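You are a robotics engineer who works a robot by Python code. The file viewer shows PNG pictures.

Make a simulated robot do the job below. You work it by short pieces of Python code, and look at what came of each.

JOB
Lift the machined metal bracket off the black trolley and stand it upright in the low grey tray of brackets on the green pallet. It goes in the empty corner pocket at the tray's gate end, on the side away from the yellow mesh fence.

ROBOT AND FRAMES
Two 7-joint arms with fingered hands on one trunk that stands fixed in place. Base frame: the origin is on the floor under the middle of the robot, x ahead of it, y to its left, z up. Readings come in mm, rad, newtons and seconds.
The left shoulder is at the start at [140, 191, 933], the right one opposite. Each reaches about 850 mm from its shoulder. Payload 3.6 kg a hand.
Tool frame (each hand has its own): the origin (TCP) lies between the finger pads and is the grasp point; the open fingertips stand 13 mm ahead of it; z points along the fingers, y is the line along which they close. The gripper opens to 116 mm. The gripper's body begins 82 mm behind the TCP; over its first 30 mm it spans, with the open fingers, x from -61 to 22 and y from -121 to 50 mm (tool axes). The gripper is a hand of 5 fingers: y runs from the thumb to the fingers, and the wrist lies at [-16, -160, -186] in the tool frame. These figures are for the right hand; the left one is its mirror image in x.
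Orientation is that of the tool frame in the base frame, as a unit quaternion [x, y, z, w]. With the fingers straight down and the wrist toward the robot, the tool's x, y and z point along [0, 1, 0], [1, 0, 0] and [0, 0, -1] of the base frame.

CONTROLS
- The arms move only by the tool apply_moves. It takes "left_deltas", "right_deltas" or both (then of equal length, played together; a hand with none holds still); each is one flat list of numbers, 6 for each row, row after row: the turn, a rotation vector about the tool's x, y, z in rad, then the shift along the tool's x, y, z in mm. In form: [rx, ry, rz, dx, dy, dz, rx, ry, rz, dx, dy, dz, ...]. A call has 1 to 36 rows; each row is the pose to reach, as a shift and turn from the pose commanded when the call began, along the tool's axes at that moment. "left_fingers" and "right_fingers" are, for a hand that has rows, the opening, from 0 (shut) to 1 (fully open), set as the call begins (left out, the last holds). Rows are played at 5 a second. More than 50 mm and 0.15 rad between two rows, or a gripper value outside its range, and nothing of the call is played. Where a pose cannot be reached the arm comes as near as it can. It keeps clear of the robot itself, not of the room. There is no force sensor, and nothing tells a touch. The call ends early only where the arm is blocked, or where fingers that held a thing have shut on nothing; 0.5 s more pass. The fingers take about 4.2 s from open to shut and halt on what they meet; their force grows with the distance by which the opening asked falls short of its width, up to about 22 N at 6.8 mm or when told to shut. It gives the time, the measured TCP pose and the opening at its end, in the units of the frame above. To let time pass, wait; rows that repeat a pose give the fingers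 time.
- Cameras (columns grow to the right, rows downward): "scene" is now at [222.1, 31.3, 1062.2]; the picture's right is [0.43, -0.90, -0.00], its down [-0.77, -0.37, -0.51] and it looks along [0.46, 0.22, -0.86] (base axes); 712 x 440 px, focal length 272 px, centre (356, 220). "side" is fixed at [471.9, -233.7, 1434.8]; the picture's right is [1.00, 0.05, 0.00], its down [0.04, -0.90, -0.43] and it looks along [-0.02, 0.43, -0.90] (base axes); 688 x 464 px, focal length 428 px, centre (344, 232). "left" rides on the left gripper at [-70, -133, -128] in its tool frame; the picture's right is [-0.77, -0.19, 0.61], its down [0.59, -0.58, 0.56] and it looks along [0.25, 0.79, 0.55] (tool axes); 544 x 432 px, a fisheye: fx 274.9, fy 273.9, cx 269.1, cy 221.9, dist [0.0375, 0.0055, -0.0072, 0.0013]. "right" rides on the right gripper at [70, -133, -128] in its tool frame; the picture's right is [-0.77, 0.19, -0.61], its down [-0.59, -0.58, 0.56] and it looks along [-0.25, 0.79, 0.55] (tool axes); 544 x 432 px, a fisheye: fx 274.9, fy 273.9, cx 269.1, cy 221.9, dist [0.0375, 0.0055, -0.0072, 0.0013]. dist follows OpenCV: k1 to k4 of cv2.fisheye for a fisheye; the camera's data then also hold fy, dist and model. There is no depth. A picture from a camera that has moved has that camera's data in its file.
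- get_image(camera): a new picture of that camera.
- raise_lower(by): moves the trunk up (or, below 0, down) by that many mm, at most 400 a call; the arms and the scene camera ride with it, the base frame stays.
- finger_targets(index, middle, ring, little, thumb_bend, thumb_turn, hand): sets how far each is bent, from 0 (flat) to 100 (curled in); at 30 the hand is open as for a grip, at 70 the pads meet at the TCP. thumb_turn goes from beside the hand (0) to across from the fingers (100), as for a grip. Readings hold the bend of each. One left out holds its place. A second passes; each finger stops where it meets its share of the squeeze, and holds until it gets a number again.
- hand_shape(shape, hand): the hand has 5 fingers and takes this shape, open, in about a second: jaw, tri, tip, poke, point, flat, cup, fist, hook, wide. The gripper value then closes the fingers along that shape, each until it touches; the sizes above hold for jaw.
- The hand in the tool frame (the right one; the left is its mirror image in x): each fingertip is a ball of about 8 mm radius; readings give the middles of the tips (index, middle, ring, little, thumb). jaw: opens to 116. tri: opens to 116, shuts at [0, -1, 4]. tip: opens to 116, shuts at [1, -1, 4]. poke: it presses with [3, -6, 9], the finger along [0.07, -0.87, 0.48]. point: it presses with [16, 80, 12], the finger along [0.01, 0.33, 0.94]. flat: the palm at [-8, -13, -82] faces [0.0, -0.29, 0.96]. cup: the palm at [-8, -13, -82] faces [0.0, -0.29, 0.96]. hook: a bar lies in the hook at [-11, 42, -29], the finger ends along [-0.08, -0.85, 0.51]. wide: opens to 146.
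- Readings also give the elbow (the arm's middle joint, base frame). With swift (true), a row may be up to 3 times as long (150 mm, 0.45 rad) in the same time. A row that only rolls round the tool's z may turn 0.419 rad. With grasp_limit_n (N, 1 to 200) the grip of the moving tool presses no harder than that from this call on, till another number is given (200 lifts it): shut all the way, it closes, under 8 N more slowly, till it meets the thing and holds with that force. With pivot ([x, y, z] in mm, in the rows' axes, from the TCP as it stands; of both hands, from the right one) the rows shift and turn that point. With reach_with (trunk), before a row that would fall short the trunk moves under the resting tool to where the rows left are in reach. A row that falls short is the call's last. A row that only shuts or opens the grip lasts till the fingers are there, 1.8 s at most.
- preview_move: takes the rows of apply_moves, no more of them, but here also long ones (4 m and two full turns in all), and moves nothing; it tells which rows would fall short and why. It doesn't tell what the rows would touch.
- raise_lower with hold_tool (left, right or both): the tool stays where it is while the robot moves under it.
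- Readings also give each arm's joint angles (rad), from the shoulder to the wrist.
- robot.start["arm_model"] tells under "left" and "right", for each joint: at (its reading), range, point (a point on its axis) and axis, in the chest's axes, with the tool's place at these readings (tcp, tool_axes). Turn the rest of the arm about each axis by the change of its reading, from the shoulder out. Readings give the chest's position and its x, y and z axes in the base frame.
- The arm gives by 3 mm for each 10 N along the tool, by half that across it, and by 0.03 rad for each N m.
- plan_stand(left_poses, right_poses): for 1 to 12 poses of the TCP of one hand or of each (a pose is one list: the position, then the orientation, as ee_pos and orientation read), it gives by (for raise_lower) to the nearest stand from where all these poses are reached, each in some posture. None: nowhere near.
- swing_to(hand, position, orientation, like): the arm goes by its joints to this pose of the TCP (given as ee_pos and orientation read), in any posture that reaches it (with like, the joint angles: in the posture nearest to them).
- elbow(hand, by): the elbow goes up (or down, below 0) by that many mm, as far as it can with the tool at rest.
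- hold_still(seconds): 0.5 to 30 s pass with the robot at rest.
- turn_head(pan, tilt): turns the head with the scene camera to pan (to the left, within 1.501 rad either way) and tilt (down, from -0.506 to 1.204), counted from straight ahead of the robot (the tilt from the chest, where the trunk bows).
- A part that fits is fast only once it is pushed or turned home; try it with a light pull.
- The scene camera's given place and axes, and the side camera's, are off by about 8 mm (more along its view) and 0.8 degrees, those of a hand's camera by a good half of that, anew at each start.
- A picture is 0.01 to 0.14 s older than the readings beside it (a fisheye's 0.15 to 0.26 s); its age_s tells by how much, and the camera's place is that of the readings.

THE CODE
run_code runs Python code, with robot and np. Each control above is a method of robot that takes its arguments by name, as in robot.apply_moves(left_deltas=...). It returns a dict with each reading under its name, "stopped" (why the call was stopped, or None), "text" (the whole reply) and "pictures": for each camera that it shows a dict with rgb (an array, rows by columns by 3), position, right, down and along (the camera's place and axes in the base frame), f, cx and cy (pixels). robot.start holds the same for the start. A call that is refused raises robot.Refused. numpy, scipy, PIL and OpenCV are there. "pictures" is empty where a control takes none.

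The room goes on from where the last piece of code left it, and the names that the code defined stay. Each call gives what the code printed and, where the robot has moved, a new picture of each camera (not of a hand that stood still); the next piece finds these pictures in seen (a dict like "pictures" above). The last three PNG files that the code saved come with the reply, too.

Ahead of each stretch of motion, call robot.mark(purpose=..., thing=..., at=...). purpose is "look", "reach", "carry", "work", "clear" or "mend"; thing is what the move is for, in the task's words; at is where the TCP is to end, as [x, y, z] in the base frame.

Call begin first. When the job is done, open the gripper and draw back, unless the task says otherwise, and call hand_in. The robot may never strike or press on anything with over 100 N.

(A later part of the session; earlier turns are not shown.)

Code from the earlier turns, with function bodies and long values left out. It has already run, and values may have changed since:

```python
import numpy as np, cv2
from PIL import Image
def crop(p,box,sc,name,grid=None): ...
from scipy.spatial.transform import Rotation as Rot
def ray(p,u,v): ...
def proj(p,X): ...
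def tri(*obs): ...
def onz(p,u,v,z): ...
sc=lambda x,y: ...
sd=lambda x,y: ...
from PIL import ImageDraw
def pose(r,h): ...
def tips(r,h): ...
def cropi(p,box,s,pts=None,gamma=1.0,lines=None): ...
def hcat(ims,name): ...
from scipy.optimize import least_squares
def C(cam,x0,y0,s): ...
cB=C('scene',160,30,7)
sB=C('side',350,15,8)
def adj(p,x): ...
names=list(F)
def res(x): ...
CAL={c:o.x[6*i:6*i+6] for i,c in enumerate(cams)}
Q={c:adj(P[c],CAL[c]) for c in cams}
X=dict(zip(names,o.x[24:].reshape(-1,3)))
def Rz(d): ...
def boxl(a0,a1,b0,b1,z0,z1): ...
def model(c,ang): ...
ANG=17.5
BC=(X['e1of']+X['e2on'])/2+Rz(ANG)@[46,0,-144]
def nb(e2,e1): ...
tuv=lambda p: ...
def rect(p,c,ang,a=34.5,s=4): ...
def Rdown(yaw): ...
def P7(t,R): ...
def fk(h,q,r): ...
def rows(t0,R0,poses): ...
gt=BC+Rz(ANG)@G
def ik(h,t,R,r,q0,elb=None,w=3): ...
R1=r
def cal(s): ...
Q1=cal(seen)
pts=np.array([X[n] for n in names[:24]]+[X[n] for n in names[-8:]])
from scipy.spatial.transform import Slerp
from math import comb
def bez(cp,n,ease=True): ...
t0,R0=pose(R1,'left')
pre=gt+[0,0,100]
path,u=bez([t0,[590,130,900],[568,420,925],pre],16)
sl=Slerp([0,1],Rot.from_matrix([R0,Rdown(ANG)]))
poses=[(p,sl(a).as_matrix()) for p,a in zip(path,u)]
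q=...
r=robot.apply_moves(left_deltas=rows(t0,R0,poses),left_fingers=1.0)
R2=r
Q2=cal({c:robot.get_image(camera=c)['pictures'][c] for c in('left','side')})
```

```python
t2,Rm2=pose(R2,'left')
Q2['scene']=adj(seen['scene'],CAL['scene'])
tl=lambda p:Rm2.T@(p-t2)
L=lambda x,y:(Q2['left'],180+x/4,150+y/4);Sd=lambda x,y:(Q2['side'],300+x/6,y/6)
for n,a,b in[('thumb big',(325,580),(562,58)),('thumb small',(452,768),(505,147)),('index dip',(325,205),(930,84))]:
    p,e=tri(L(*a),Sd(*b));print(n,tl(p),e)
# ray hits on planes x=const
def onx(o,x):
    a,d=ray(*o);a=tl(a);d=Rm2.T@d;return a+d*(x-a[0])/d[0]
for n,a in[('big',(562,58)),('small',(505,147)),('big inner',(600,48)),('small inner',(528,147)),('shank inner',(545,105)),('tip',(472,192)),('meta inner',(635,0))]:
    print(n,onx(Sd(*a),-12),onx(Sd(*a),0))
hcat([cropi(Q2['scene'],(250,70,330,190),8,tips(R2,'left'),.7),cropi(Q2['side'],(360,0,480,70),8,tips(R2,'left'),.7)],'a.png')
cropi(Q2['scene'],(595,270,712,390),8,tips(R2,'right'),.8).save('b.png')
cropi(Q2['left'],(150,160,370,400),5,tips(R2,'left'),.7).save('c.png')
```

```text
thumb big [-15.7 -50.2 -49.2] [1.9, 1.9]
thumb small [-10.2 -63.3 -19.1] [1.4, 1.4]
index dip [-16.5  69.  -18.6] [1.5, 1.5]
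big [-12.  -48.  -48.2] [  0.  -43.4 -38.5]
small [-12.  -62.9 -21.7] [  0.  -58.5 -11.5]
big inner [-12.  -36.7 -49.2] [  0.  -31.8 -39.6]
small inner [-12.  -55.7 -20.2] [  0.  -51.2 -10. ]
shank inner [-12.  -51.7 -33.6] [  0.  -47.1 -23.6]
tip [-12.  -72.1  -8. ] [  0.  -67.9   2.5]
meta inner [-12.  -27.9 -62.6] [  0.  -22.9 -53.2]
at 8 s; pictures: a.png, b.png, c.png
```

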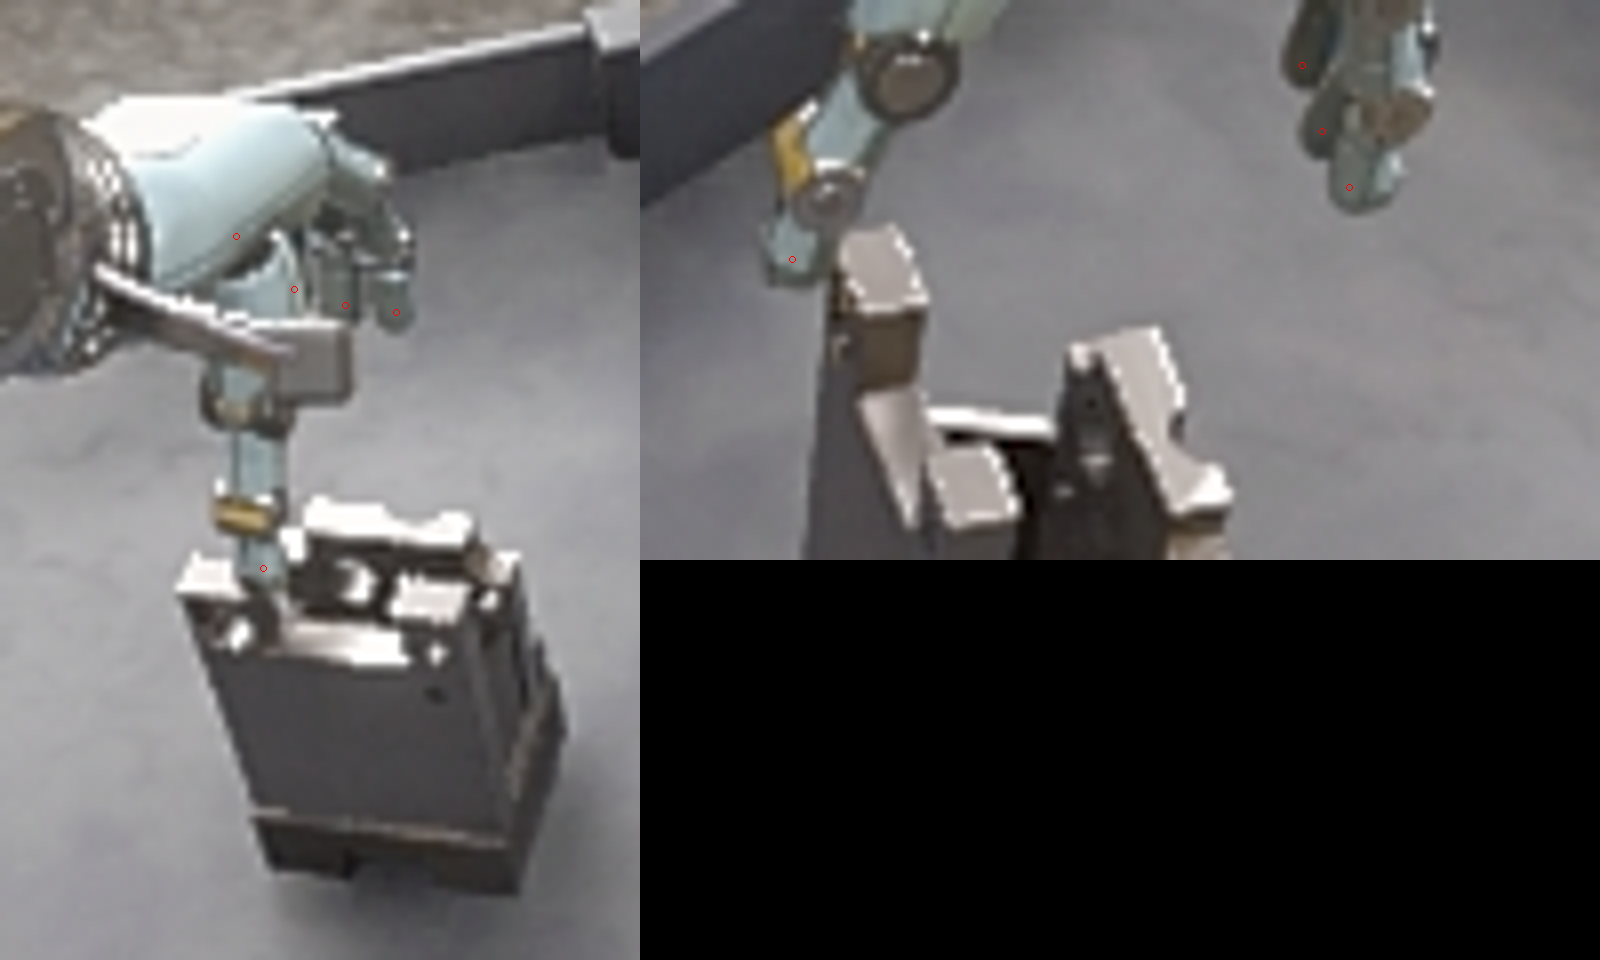

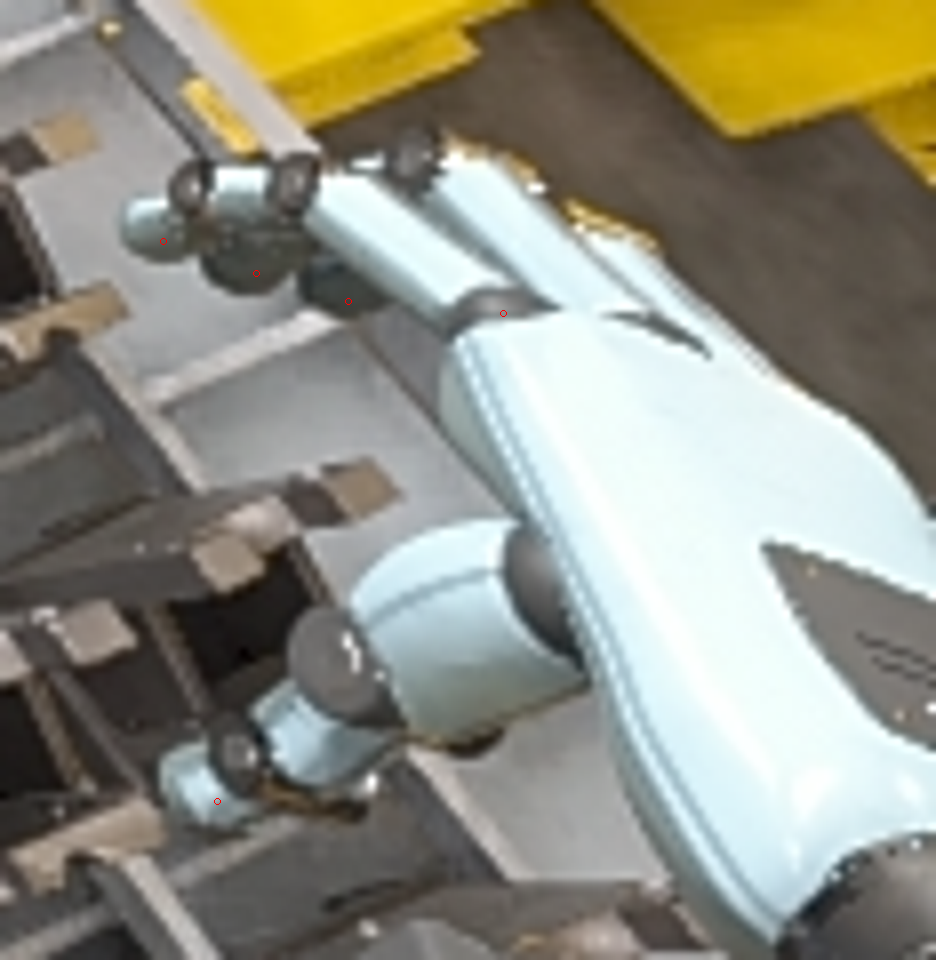

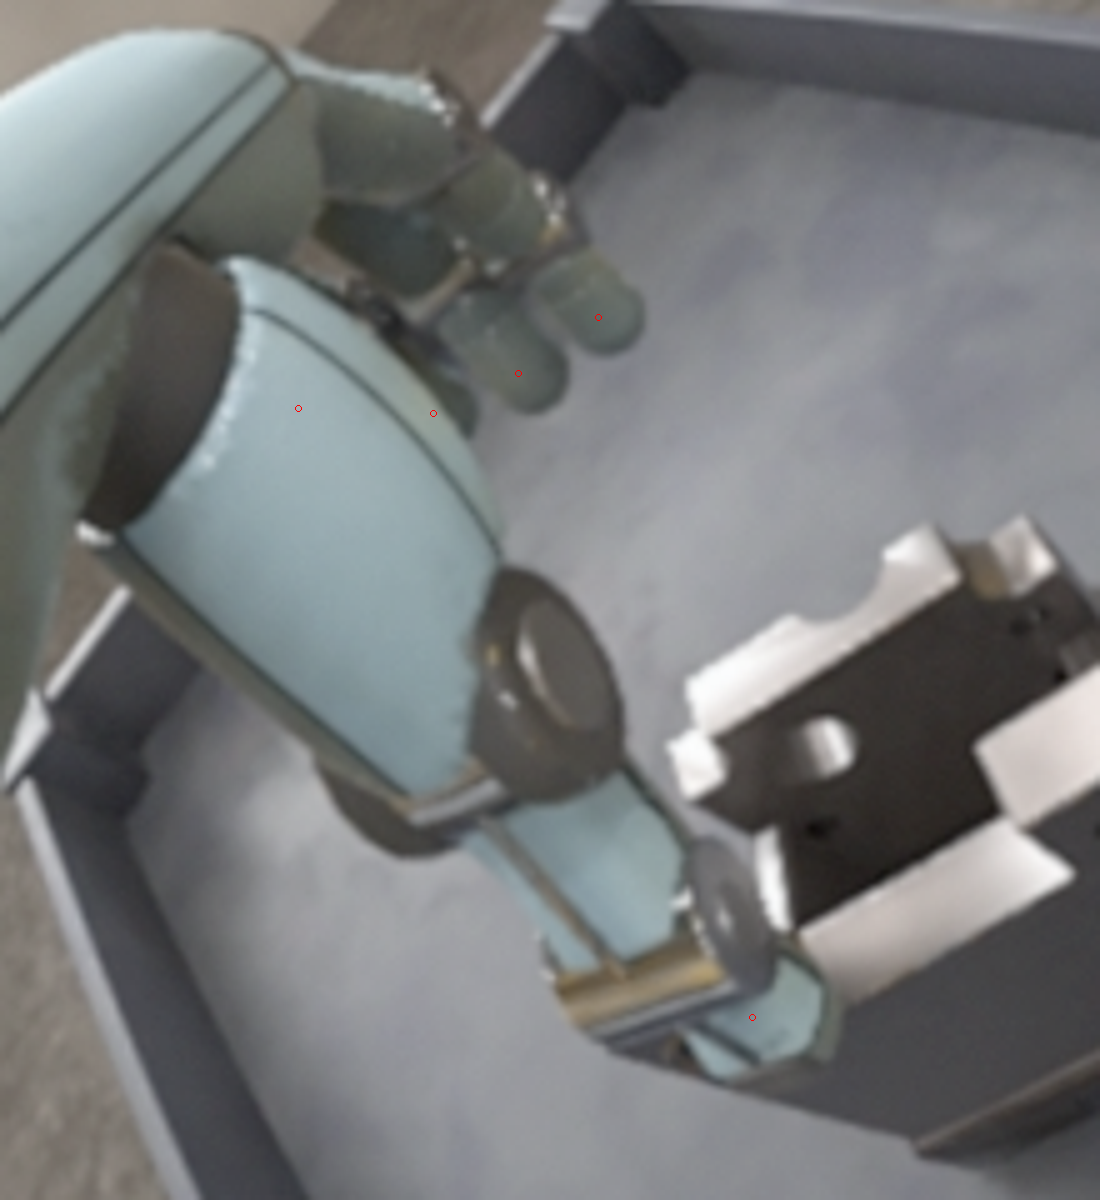

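```python
BC2=BC+Rz(ANG)@[-1.5,0,-2]
G=np.array([-5.7,-1,94.]);gt=BC2+Rz(ANG)@G
robot.mark(purpose="reach",thing="machined metal bracket",at=[float(v) for v in gt])
path,u=bez([t2,gt],6)
r=robot.apply_moves(left_deltas=rows(t2,Rm2,[(p,Rm2) for p in path]));print(r['stopped'],r['left_ee_pos'],gt)
if r['stopped'] is None:
    r=robot.apply_moves(left_deltas=[0.]*6,left_fingers=0.0);print(r['text'])
R3=r
Q3=cal({c:robot.get_image(camera=c)['pictures'][c] for c in('left','side','scene')})
cropi(Q3['left'],(180,130,460,412),4,tips(r,'left'),.7,model(BC2,ANG)).save('a.png')
cropi(Q3['side'],(320,0,480,130),7,tips(r,'left'),.7).save('b.png')
```

```text
None [561.7, 460.1, 781.3] [561.8 460.9 780.8]
time: 11.0
left_ee_pos: [559.7, 460.2, 781.5]
left_orientation: [0.592, 0.806, 0.007, 0.005]
left_gripper_width: 91.1
left_shape: jaw
left_bend: [41.0, 41.0, 41.0, 43.0, 37.0, 99.0]
left_fingertips: [[-8.0, 48.7, 4.8], [10.3, 50.2, 4.8], [28.2, 50.2, 0.0], [43.8, 50.5, -17.1], [0.2, -52.9, 7.2]]
left_joint angles: [0.201, 0.637, 0.093, 1.405, 0.414, -0.777, 0.272]
left_elbow: [111.6, 376.7, 976.2]
right_ee_pos: [392.5, -375.3, 809.9]
right_orientation: [0.707, 0.707, 0.001, 0.001]
right_gripper_width: 115.8
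right_shape: jaw
right_bend: [30.0, 30.0, 30.0, 30.0, 30.0, 98.0]
right_fingertips: [[9.3, 65.8, 4.6], [-10.7, 66.4, 3.7], [-28.1, 66.1, 0.3], [-44.5, 65.6, -20.1], [-0.2, -67.0, 4.2]]
right_joint angles: [-0.384, 0.864, 0.073, 2.056, 0.59, -0.695, 0.326]
right_elbow: [-52.6, -429.0, 1033.7]
left joints allow a turn about the tool's z of: [0.349, -1.396]
trunk travel left (down, up): [-414.0, 349.0]
chest position: [20.3, -0.0, 1221.9]
chest axes: [[0.9976, 0.0006, -0.0698], [-0.0006, 1.0, 0.0004], [0.0698, -0.0003, 0.9976]]
head pan, tilt: [0.449, 1.031]
at 11 s; pictures: scene, left, side, a.png, b.png
```

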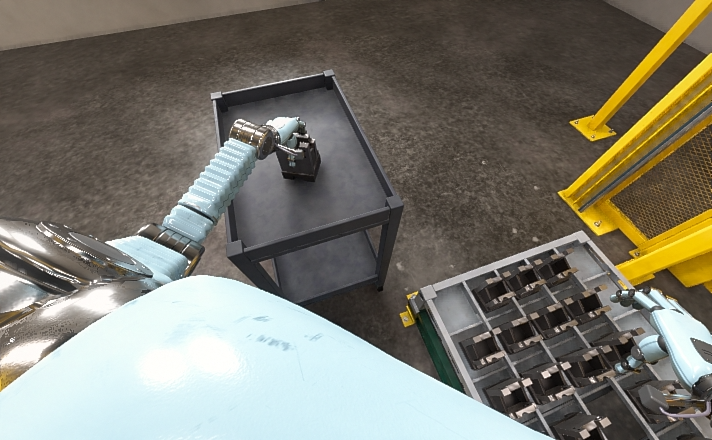

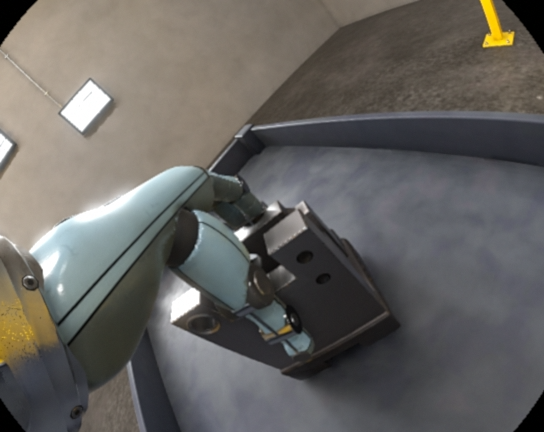

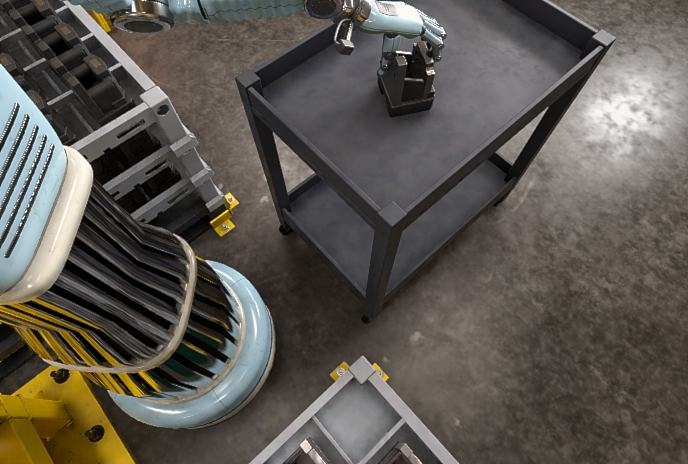

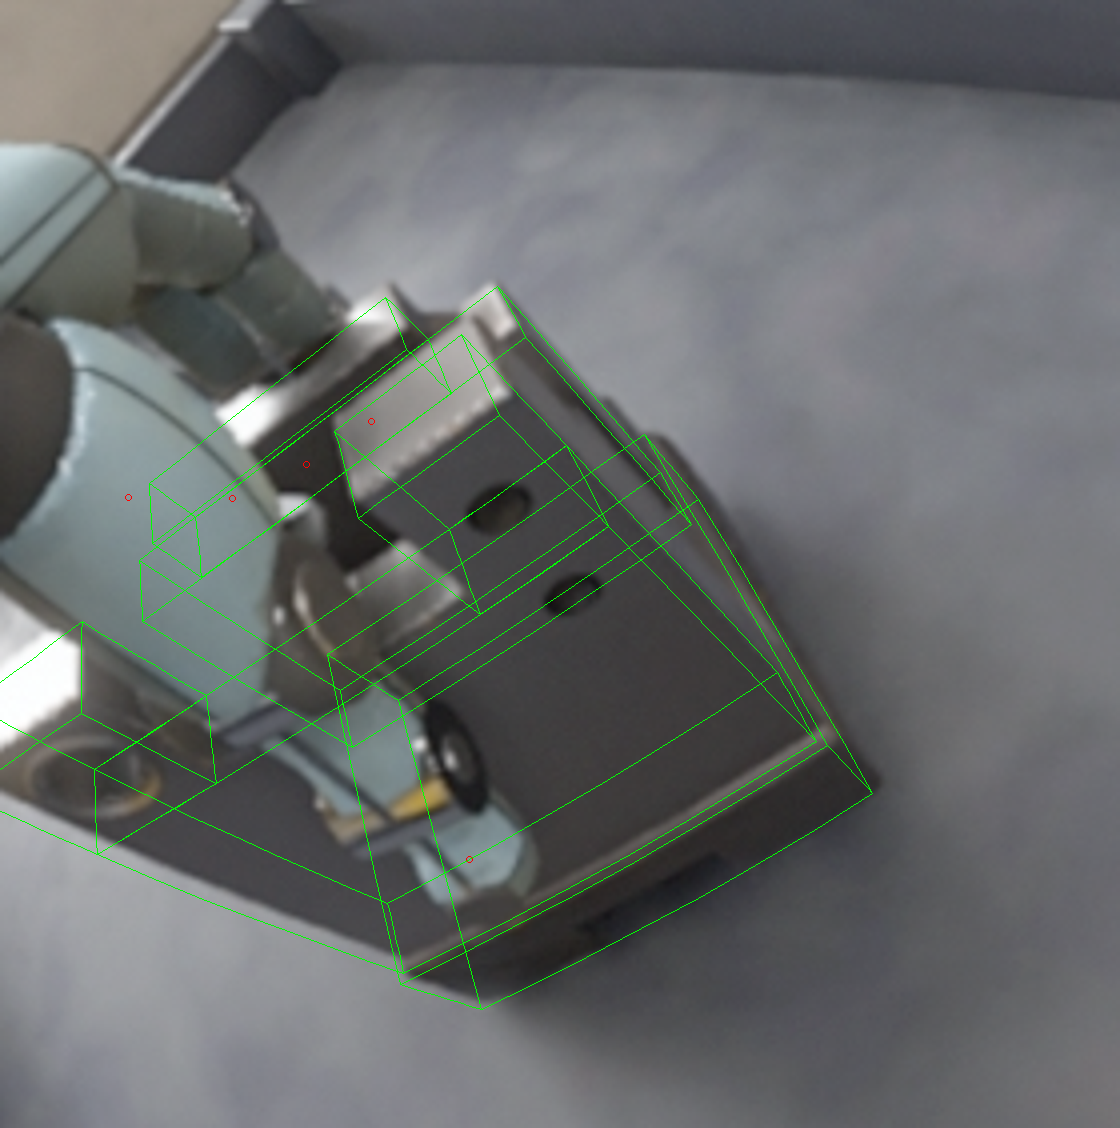

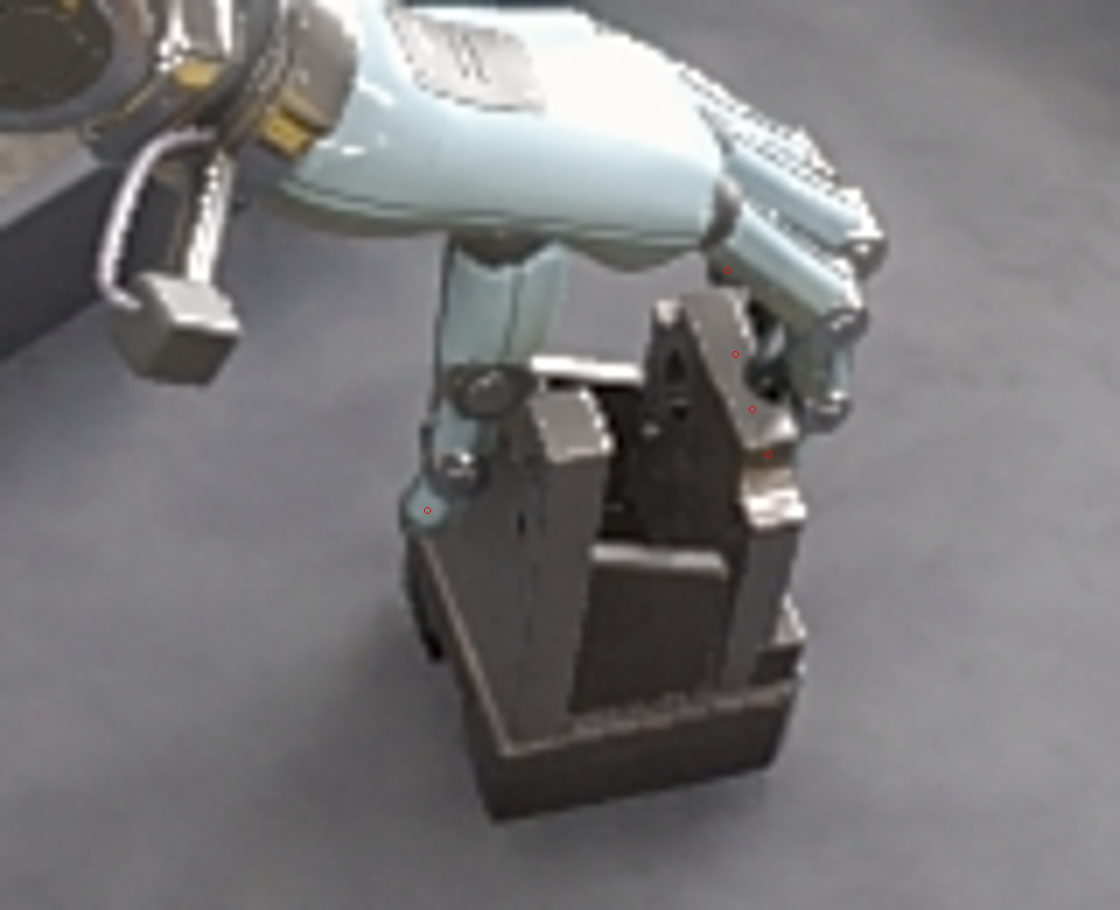

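```python
g=robot.get_image(camera='left');print(g['text'])
L3=lambda x,y:(Q3['left'],180+x/4,130+y/4)
# bracket features (model coords guess, obs)
FE={'e2on':([-46,-49.5,144],[L(803,638),L3(511,390),(Q['scene'],)+cB(560,209)[1:],(Q['side'],)+sB(391,405)[1:]]),
'e2of':([-46,-28,144],[L(694,698),L3(360,503)]),
'e2in':([-28.5,-49.5,144],[L(765,572),L3(468,320),(Q['side'],)+sB(456,396)[1:]]),
'btnl':([-48,-51,32],[L(942,785),L3(835,730),(Q['scene'],)+cB(712,626)[1:],(Q['side'],)+sB(335,742)[1:]]),
'bbnl':([-48,-51,0],[L(962,808),L3(880,780),(Q['scene'],)+cB(745,712)[1:],(Q['side'],)+sB(327,820)[1:]]),
'h1':([-46,-38,129],[L(775,697),L3(499,508),(Q['scene'],)+cB(537,268)[1:]]),
'h2':([-46,-35,107],[L(802,734),L3(574,593),(Q['scene'],)+cB(561,356)[1:]]),
'p2no':([34.5,-32,117],[L(623,457),L3(392,285),(Q['scene'],)+cB(645,142)[1:],(Q['side'],)+sB(670,380)[1:]]),
'sad':([-46,-28,117],[L(738,738),L3(463,595)])}
for n,(m,ob) in FE.items():
    p,e=tri(*ob);print(n,Rz(ANG).T@(p-BC),m,e)
print((tips(R3,'left')-BC)@Rz(ANG))
hcat([cropi(Q['side'],(365,15,455,125),7,None,.7,model(BC,ANG)),cropi(Q3['side'],(365,15,455,125),7,None,.7,model(BC,ANG))],'a.png')
cropi(adj(g['pictures']['left'],CAL['left']),(220,230,340,380),7,None,.6).save('b.png')
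```

```text
taken
e2on [-48.6 -51.2 145.3] [-46, -49.5, 144] [1.7, 1.6, 0.4, 1.6]
e2of [-47.2 -28.6 143.3] [-46, -28, 144] [0.9, 0.9]
e2in [-32.1 -50.9 144.3] [-28.5, -49.5, 144] [1.8, 1.0, 1.2]
btnl [-50.6 -52.2  33.2] [-48, -51, 32] [2.1, 2.1, 0.6, 0.7]
bbnl [-50.2 -52.1   2.2] [-48, -51, 0] [2.4, 2.0, 0.3, 1.0]
h1 [-50.1 -40.3 131.8] [-46, -38, 129] [1.4, 1.5, 0.1]
h2 [-50.4 -38.4 110.4] [-46, -35, 107] [1.5, 1.9, 0.4]
p2no [ 32.7 -32.9 117.2] [34.5, -32, 117] [2.1, 1.8, 1.1, 1.3]
sad [-48.4 -28.  120.8] [-46, -28, 117] [1.0, 1.0]
[[ 39.3  -9.1  88.7]
 [ 40.9   9.2  88.7]
 [ 40.8  27.1  93.5]
 [ 40.8  42.7 110.6]
 [-62.2  -0.8  84.6]]
at 11 s; pictures: a.png, b.png
```

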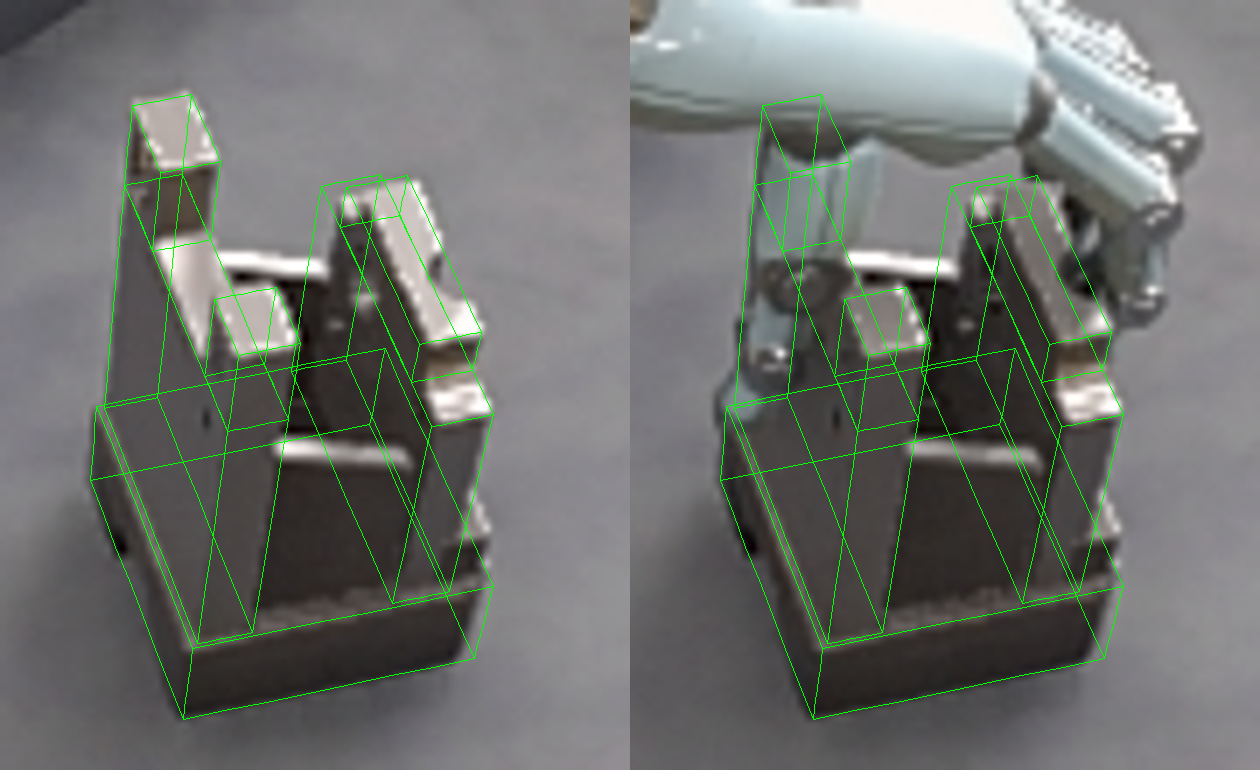

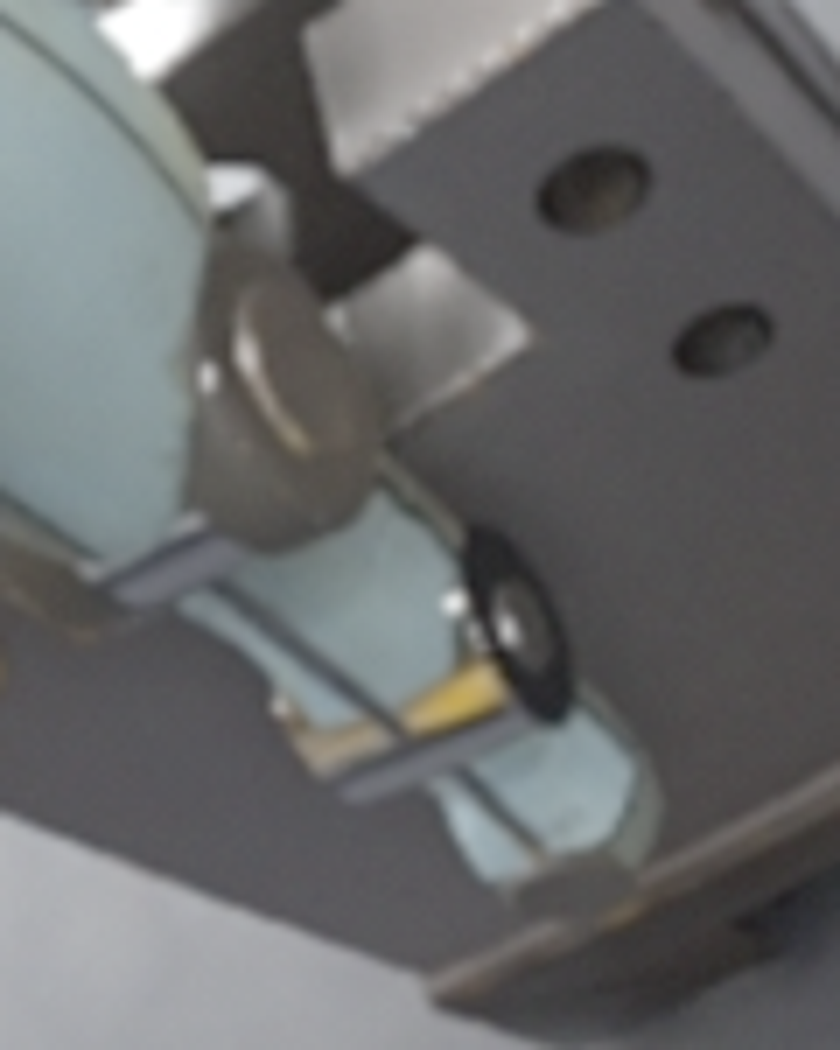

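```python
robot.mark(purpose="carry",thing="machined metal bracket",at=[float(v) for v in gt+[0,0,25]])
r=robot.apply_moves(left_deltas=sum([[0,0,0,0,0,-d] for d in(3,9,17,25)],[]));print(r['text']);R4=r
Q4=cal({c:robot.get_image(camera=c)['pictures'][c] for c in('side','scene','left')})
cropi(Q4['left'],(180,130,460,412),4,tips(r,'left'),.7).save('a.png')
cropi(Q4['side'],(320,0,480,130),7,tips(r,'left'),.7).save('b.png')
```

```text
time: 12.4
left_ee_pos: [563.5, 459.1, 807.7]
left_orientation: [0.592, 0.806, 0.001, 0.002]
left_gripper_width: 89.0
left_shape: jaw
left_bend: [43.0, 42.0, 42.0, 45.0, 37.0, 99.0]
left_fingertips: [[-9.1, 47.2, 5.5], [10.2, 48.1, 5.2], [27.4, 47.9, 0.4], [44.3, 48.5, -15.8], [1.0, -50.1, 6.7]]
left_joint angles: [0.209, 0.668, 0.106, 1.47, 0.431, -0.867, 0.29]
left_elbow: [121.4, 384.4, 983.9]
right_ee_pos: [393.6, -374.4, 810.1]
right_orientation: [0.707, 0.708, 0.0, 0.001]
right_gripper_width: 115.8
right_shape: jaw
right_bend: [30.0, 30.0, 30.0, 30.0, 30.0, 98.0]
right_fingertips: [[9.3, 65.8, 4.6], [-10.7, 66.4, 3.7], [-28.1, 66.1, 0.3], [-44.5, 65.6, -20.1], [-0.2, -67.0, 4.2]]
right_joint angles: [-0.386, 0.867, 0.073, 2.054, 0.593, -0.691, 0.325]
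right_elbow: [-52.6, -431.9, 1036.1]
left joints allow a turn about the tool's z of: [0.873, -1.571]
trunk travel left (down, up): [-414.0, 349.0]
chest position: [21.1, 0.3, 1221.5]
chest axes: [[0.9975, -0.0006, -0.0705], [0.0006, 1.0, -0.0001], [0.0705, 0.0, 0.9975]]
head pan, tilt: [0.449, 1.031]
at 12 s; pictures: scene, left, side, a.png, b.png
```

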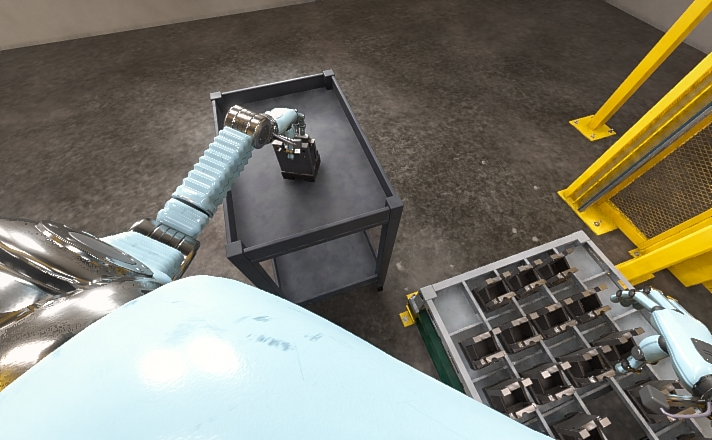

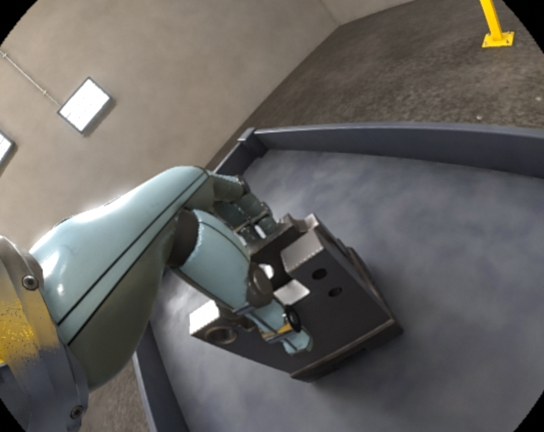

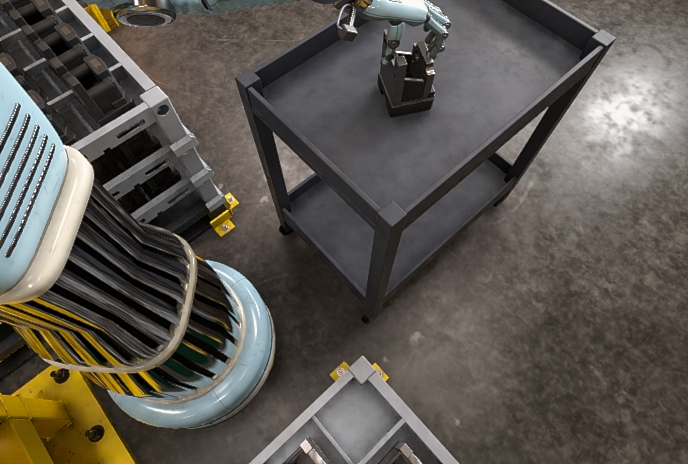

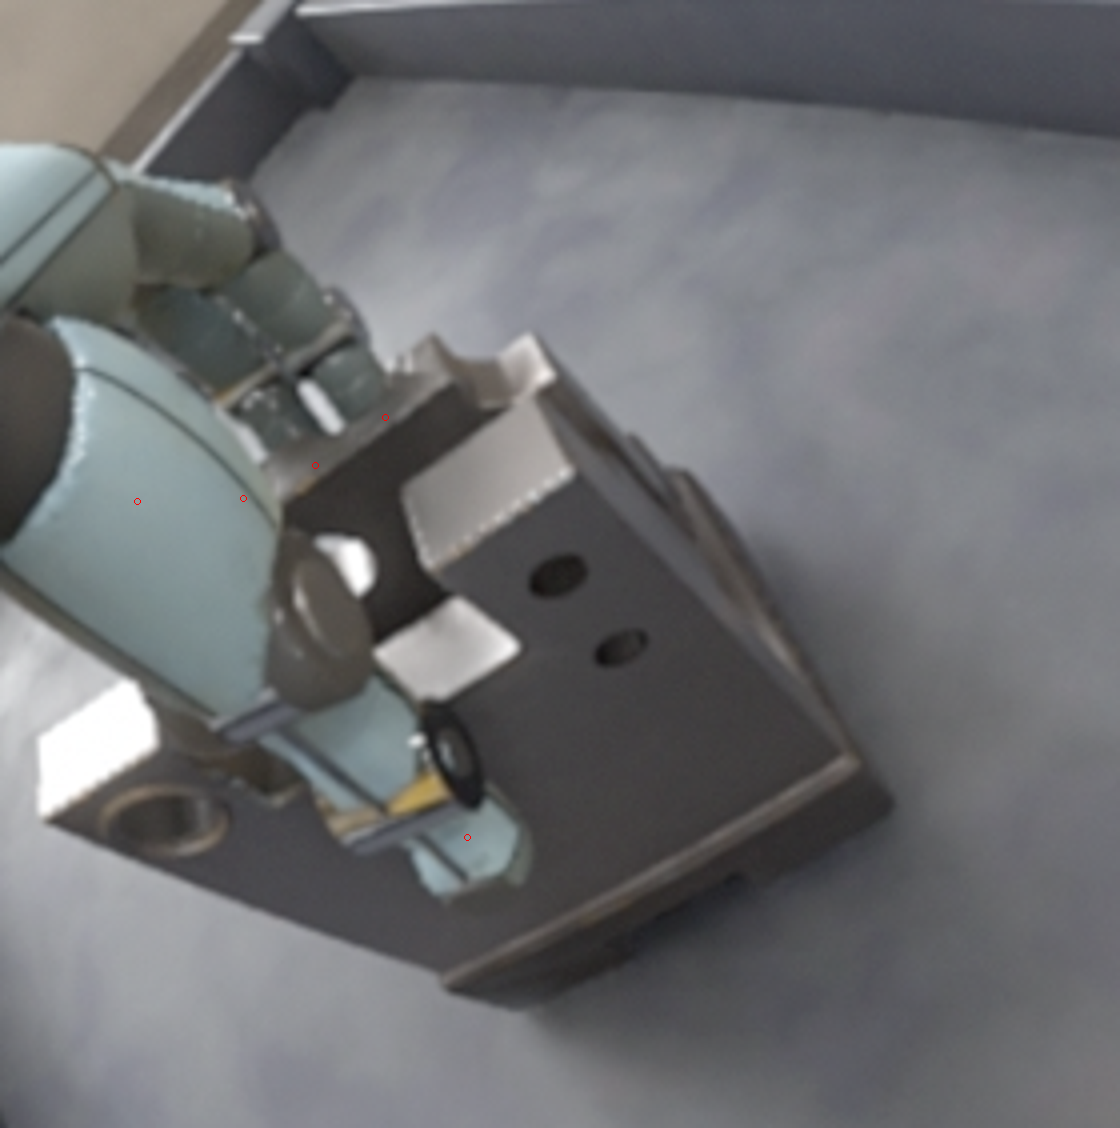

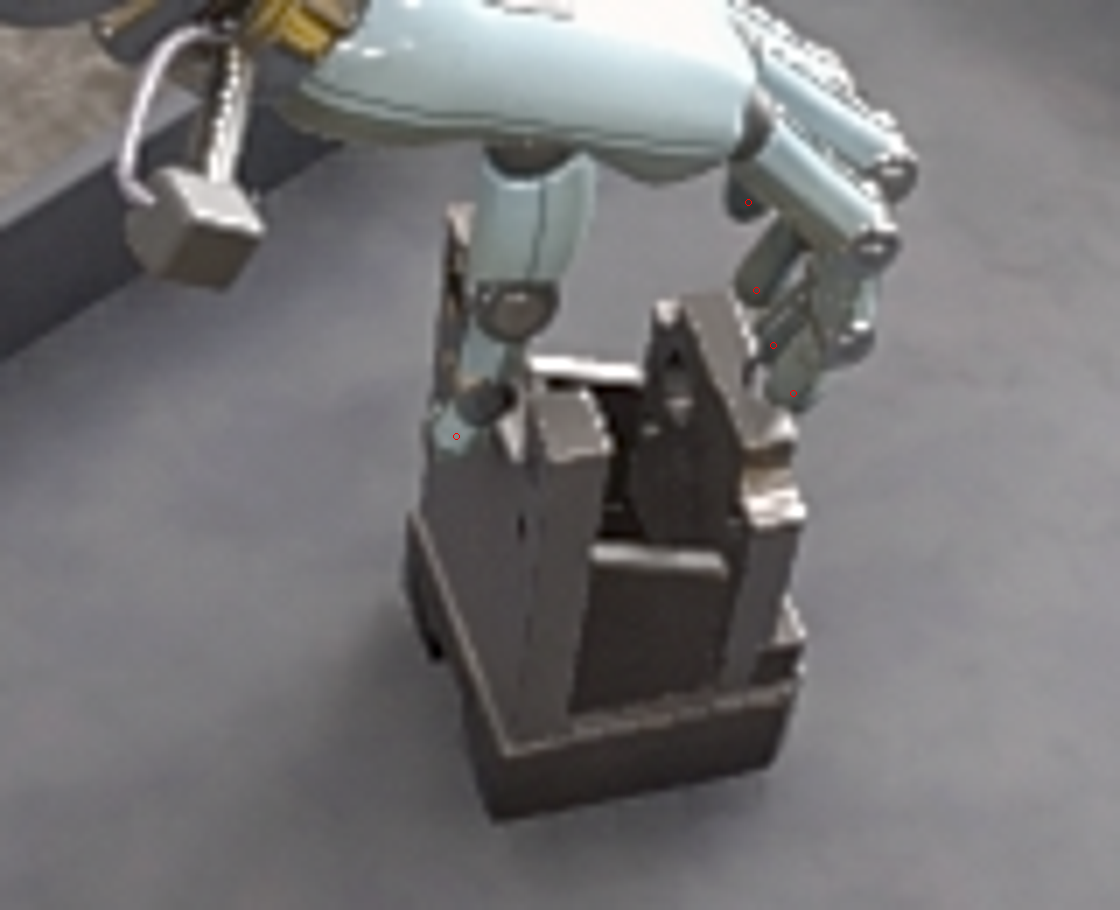

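```python
for R_,Q_,obs in[(R3,Q3,[('big',(322,605),(490,388)),('small',(455,757),(459,468))]),(R4,Q4,[('big',(335,612),(518,310)),('small',(453,755),(488,402)),('idip',(345,315),(850,340)),('ipip',(255,215),(876,243))])]:
    t_,M_=pose(R_,'left')
    for n,a,b in obs:
        oa=(Q_['left'],180+a[0]/4,130+a[1]/4);ob=(Q_['side'],320+b[0]/7,b[1]/7)
        p,e=tri(oa,ob);o_,d_=ray(*ob);o_=M_.T@(o_-t_);d_=M_.T@d_
        x={'big':-15.5,'small':-11}.get(n,-17)
        print(n,M_.T@(p-t_),e,o_+d_*(x-o_[0])/d_[0])
    print((tips(R_,'left')-BC)@Rz(ANG))
def recttool(p,r,x=0,s=4):
    t_,M_=pose(r,'left');ys=np.arange(-90,90,1/s);zs=np.arange(-110,30,1/s);Y,Z=np.meshgrid(ys,zs)
    W=t_+np.stack([np.full(Y.size,x),Y.ravel(),Z.ravel()],1)@M_.T
    uv=(proj(p,W)-.5).astype(np.float32).reshape(*Y.shape,2)
    im=cv2.remap(p['rgb'],uv[...,0],uv[...,1],cv2.INTER_CUBIC)
    im=Image.fromarray((255*(im/255.)**.7).astype(np.uint8));d=ImageDraw.Draw(im)
    for z in range(-100,30,10): d.text((0,(z+110)*s-5),str(z)+'-',fill='red')
    for y in range(-80,90,10): d.text(((y+90)*s,0),'|'+str(y),fill='red')
    return im
hcat([recttool(Q2['side'],R2,-10),recttool(Q4['side'],R4,-10)],'a.png')
```

```text
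big [-17.6 -44.2 -49.6] [1.3, 1.3] [-15.5 -43.2 -49.2]
small [-13.4 -50.4 -18.4] [2.0, 2.0] [-11.  -48.5 -18.1]
[[ 39.3  -9.1  88.7]
 [ 40.9   9.2  88.7]
 [ 40.8  27.1  93.5]
 [ 40.8  42.7 110.6]
 [-62.2  -0.8  84.6]]
big [-15.2 -42.8 -46.3] [2.0, 2.0] [-15.5 -42.5 -49.1]
small [ -8.8 -46.3 -11.8] [1.4, 1.4] [-11.  -46.4 -15.3]
idip [-16.2  57.1 -15.8] [1.0, 1.0] [-17.   56.7 -17.8]
ipip [-17.7  57.4 -47.5] [2.1, 2.1] [-17.   57.5 -49.6]
[[ 41.1 -12.4 113.6]
 [ 42.    6.9 113.8]
 [ 41.8  24.1 118.6]
 [ 42.4  41.  134.8]
 [-56.2  -2.2 112. ]]
at 12 s; pictures: a.png
```

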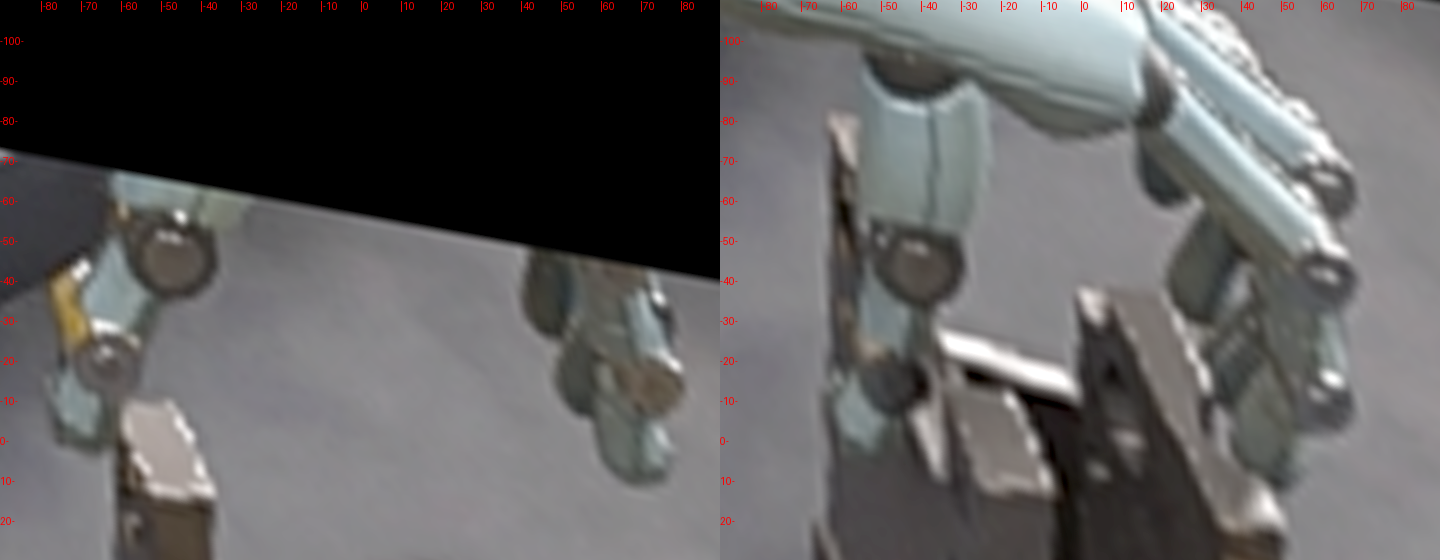

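```python
def shift(a,b,box):
    A=cv2.cvtColor(a['rgb'],cv2.COLOR_RGB2GRAY).astype(np.float32);B=cv2.cvtColor(b['rgb'],cv2.COLOR_RGB2GRAY).astype(np.float32)
    x0,y0,x1,y1=box;W=np.array([[1,0,x0],[0,1,y0]],np.float32)
    cc,W=cv2.findTransformECC(A[y0:y1,x0:x1].copy(),B,W,cv2.MOTION_TRANSLATION,(3,100,1e-6),None,1);return round(cc,3),(W[:,2]-[x0,y0]).round(2).tolist()
for n,q in(('R2',Q2),('R3',Q3),('R4',Q4)): print(n,shift(Q['side'],q['side'],(382,98,405,122)),shift(Q['side'],q['side'],(418,90,442,115)))
L4=lambda x,y:(Q4['left'],180+x/4,130+y/4)
O4={'e2on':L4(575,467),'e2of':L4(435,572),'e2in':L4(535,398),'btnl':L4(858,762),'bbnl':L4(895,808),'h1':L4(559,575),'h2':L4(621,647),'p2no':L4(430,335),'sad':L4(521,647)}
ns=list(FE);M0=np.array([FE[n][0] for n in ns],float)@Rz(ANG).T+BC
extra={'ring':([-47,36,132],[None,L3(92,776),L4(163,820)]),'btfl':([-48,51,32],[L(608,960),L3(398,968),L4(442,987)])}
obs={n:[FE[n][1][0],FE[n][1][1],O4[n]] for n in ns};obs.update({n:v[1] for n,v in extra.items()})
M0=np.vstack([M0,np.array([v[0] for v in extra.values()],float)@Rz(ANG).T+BC]);ns=list(obs)
RS=[R2,R3,R4]
def f(x):
    Xs=x[18:].reshape(-1,3);r=list(((Xs-M0)/1.5).ravel())
    for k in range(3):
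        t_,_=pose(RS[k],'left');dR=Rot.from_rotvec(x[6*k:6*k+3]).as_matrix();dt=x[6*k+3:6*k+6]
        r+=list(x[6*k:6*k+3]/.004)+list(dt/5)
        for i,n in enumerate(ns):
            if obs[n][k] is None: continue
            p,u,v=obs[n][k];r+=list((proj(p,t_+dR.T@(Xs[i]-t_-dt))[0]-[u,v])/.7)
    return np.array(r)
o=least_squares(f,np.r_[np.zeros(18),M0.ravel()],x_scale='jac');print(o.cost)
for k in range(3): print((o.x[6*k:6*k+3]*1000),Rz(ANG).T@o.x[6*k+3:6*k+6],'TCP in bracket frame',Rz(ANG).T@(pose(RS[k],'left')[0]+o.x[6*k+3:6*k+6]-BC))
MOD=dict(zip(ns,(o.x[18:].reshape(-1,3)-BC)@Rz(ANG)));print(MOD)
for R_ in RS: print(fk('left',R_['left_joint angles'],R_)[0],R_['left_ee_pos'])
g=robot.get_image(camera='left')['pictures']['left'];print(shift(Q4['left'],g,(280,310,315,355)),shift(Q4['left'],g,(230,190,275,230)),g['position'])
```

```text
R2 (0.994, [0.01, -0.05]) (0.999, [-0.01, -0.01])
R3 (0.983, [-0.03, -0.06]) (0.999, [-0.01, -0.0])
R4 (0.981, [0.03, -0.07]) (0.999, [-0.01, -0.01])
17.341126873908667
[-2.7 -1.3  1. ] [ 1.1 -0.2  3.8] TCP in bracket frame [ -5.    0.1 190.9]
[1.6 2.7 1. ] [-0.4  2.   1.3] TCP in bracket frame [-9.8  1.  94. ]
[ 1.4 -2.4 -1.5] [-1.8  1.8 -9.8] TCP in bracket frame [ -8.   -1.5 109.1]
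{'e2on': array([-46. , -50.3, 144.1]), 'e2of': array([-45.1, -27. , 143. ]), 'e2in': array([-30. , -49.7, 144. ]), 'btnl': array([-48.8, -51.4,  31.9]), 'bbnl': array([-48.7, -51.1,  -0.3]), 'h1': array([-46.1, -38.5, 129.3]), 'h2': array([-46.1, -36.5, 107. ]), 'p2no': array([ 35. , -31.6, 116.6]), 'sad': array([-44.9, -25.9, 118.7]), 'ring': array([-46.9,  35.5, 131.5]), 'btfl': array([-47.4,  51.3,  32.8])}
[563.4 462.3 877.4] [562.4, 462.5, 875.9]
[559.9 459.7 782.3] [559.7, 460.2, 781.5]
[561.9 459.3 807.4] [563.5, 459.1, 807.7]
(1.0, [-0.01, -0.01]) (0.999, [-0.01, -0.0]) [457.  352.4 934.6]
at 12 s; pictures: none, as the robot has not moved
```

```python
tc=np.array([562.3,459.7,806.8]);Rc=Rdown(17.3)
def go(poses,**k):
    global tc,Rc
    r=robot.apply_moves(left_deltas=rows(tc,Rc,poses),**k);tc,Rc=np.array(poses[-1][0]),poses[-1][1];return r
def seg(cp,R1_,n):
    path,u=bez([tc]+list(cp),n);sl=Slerp([0,1],Rot.from_matrix([Rc,R1_]));return [(p,sl(min(a,1)).as_matrix()) for p,a in zip(path,u)]
def brief(r): print(r['stopped'],*[(k,r[k]) for k in('time','left_ee_pos','left_orientation','left_gripper_width','left_bend','left_fingertips','left_elbow')],sep='\n ')
PIT=Rot.from_euler('x',-5,degrees=True).as_matrix()
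Rg=Rdown(ANG)@PIT;print((Rz(ANG).T@Rg*100))
assert (Rz(ANG).T@Rg)[0,2]>0
gt=BC+Rz(ANG)@[-18.9,-2.5,93.7]
robot.mark(purpose="mend",thing="machined metal bracket",at=[float(v) for v in gt])
r=go(seg([gt],Rg,6),left_fingers=1.0);brief(r);print((tips(r,'left')-BC)@Rz(ANG))
if r['stopped'] is None:
    r=robot.finger_targets(index=65,middle=65,ring=65,little=55,thumb_bend=70,hand='left');print(r['text'][:700]);print((tips(r,'left')-BC)@Rz(ANG))
R5=r
def look(r):
    q=cal({c:robot.get_image(camera=c)['pictures'][c] for c in('side','scene','left')})
    cropi(q['left'],(180,130,460,412),4,tips(r,'left'),.7).save('a.png')
    cropi(q['side'],(320,0,480,130),7,tips(r,'left'),.7).save('b.png');return q
Q5=look(r)
```

```text
[[  0.   99.6   8.7]
 [100.    0.    0. ]
 [  0.    8.7 -99.6]]
None
 ('time', 14.1)
 ('left_ee_pos', [550.9, 455.9, 782.1])
 ('left_orientation', [0.589, 0.807, 0.035, 0.026])
 ('left_gripper_width', 115.9)
 ('left_bend', [30.0, 30.0, 30.0, 32.0, 30.0, 98.0])
 ('left_fingertips', [[-8.9, 65.8, 4.9], [10.1, 65.5, 4.2], [28.2, 66.1, -0.9], [44.2, 64.6, -18.9], [0.3, -66.4, 4.0]])
 ('left_elbow', [93.8, 370.1, 964.9])
[[ 46.9 -11.1  94.1]
 [ 46.4   7.9  94.8]
 [ 46.5  26.   99.9]
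 [ 43.4  42.  117.7]
 [-84.9  -2.5  83.5]]
time: 15.4
left_ee_pos: [554.9, 458.2, 783.8]
left_orientation: [0.591, 0.805, 0.041, 0.03]
left_gripper_width: 82.1
left_shape: fingers
left_bend: [38.0, 39.0, 39.0, 32.0, 37.0, 97.0]
left_fingertips: [[-16.4, 52.0, 9.1], [6.0, 53.6, 7.4], [29.0, 53.3, 4.2], [49.3, 64.0, -17.3], [-2.4, -43.9, 7.7]]
left_joint angles: [0.134, 0.6, 0.119, 1.47, 0.346, -0.693, 0.298]
left_elbow: [94.2, 369.7, 967.5]
right_ee_pos: [392.9, -374.4, 809.8]
right_orientation: [0.707, 0.708, 0.0, 0.001]
right_gripper_width: 115.8
right_shape: jaw
right_bend: [30.0, 30.0, 30.0, 30.0, 30.0, 98.0]
right_fingertips: [[9.3, 65.8, 4.6], [-10.7, 66.4, 3.7], [-28.1, 66.1, 0.3], [-44.5, 65.6, -20.1], [-0.2, -67.0, 4.2]]
righ
[[ 38.  -18.   91.2]
 [ 39.5   4.4  93. ]
 [ 38.9  27.4  96.2]
 [ 47.4  47.7 118.7]
 [-57.5  -3.9  82.8]]
at 15 s; pictures: scene, left, side, a.png, b.png
```

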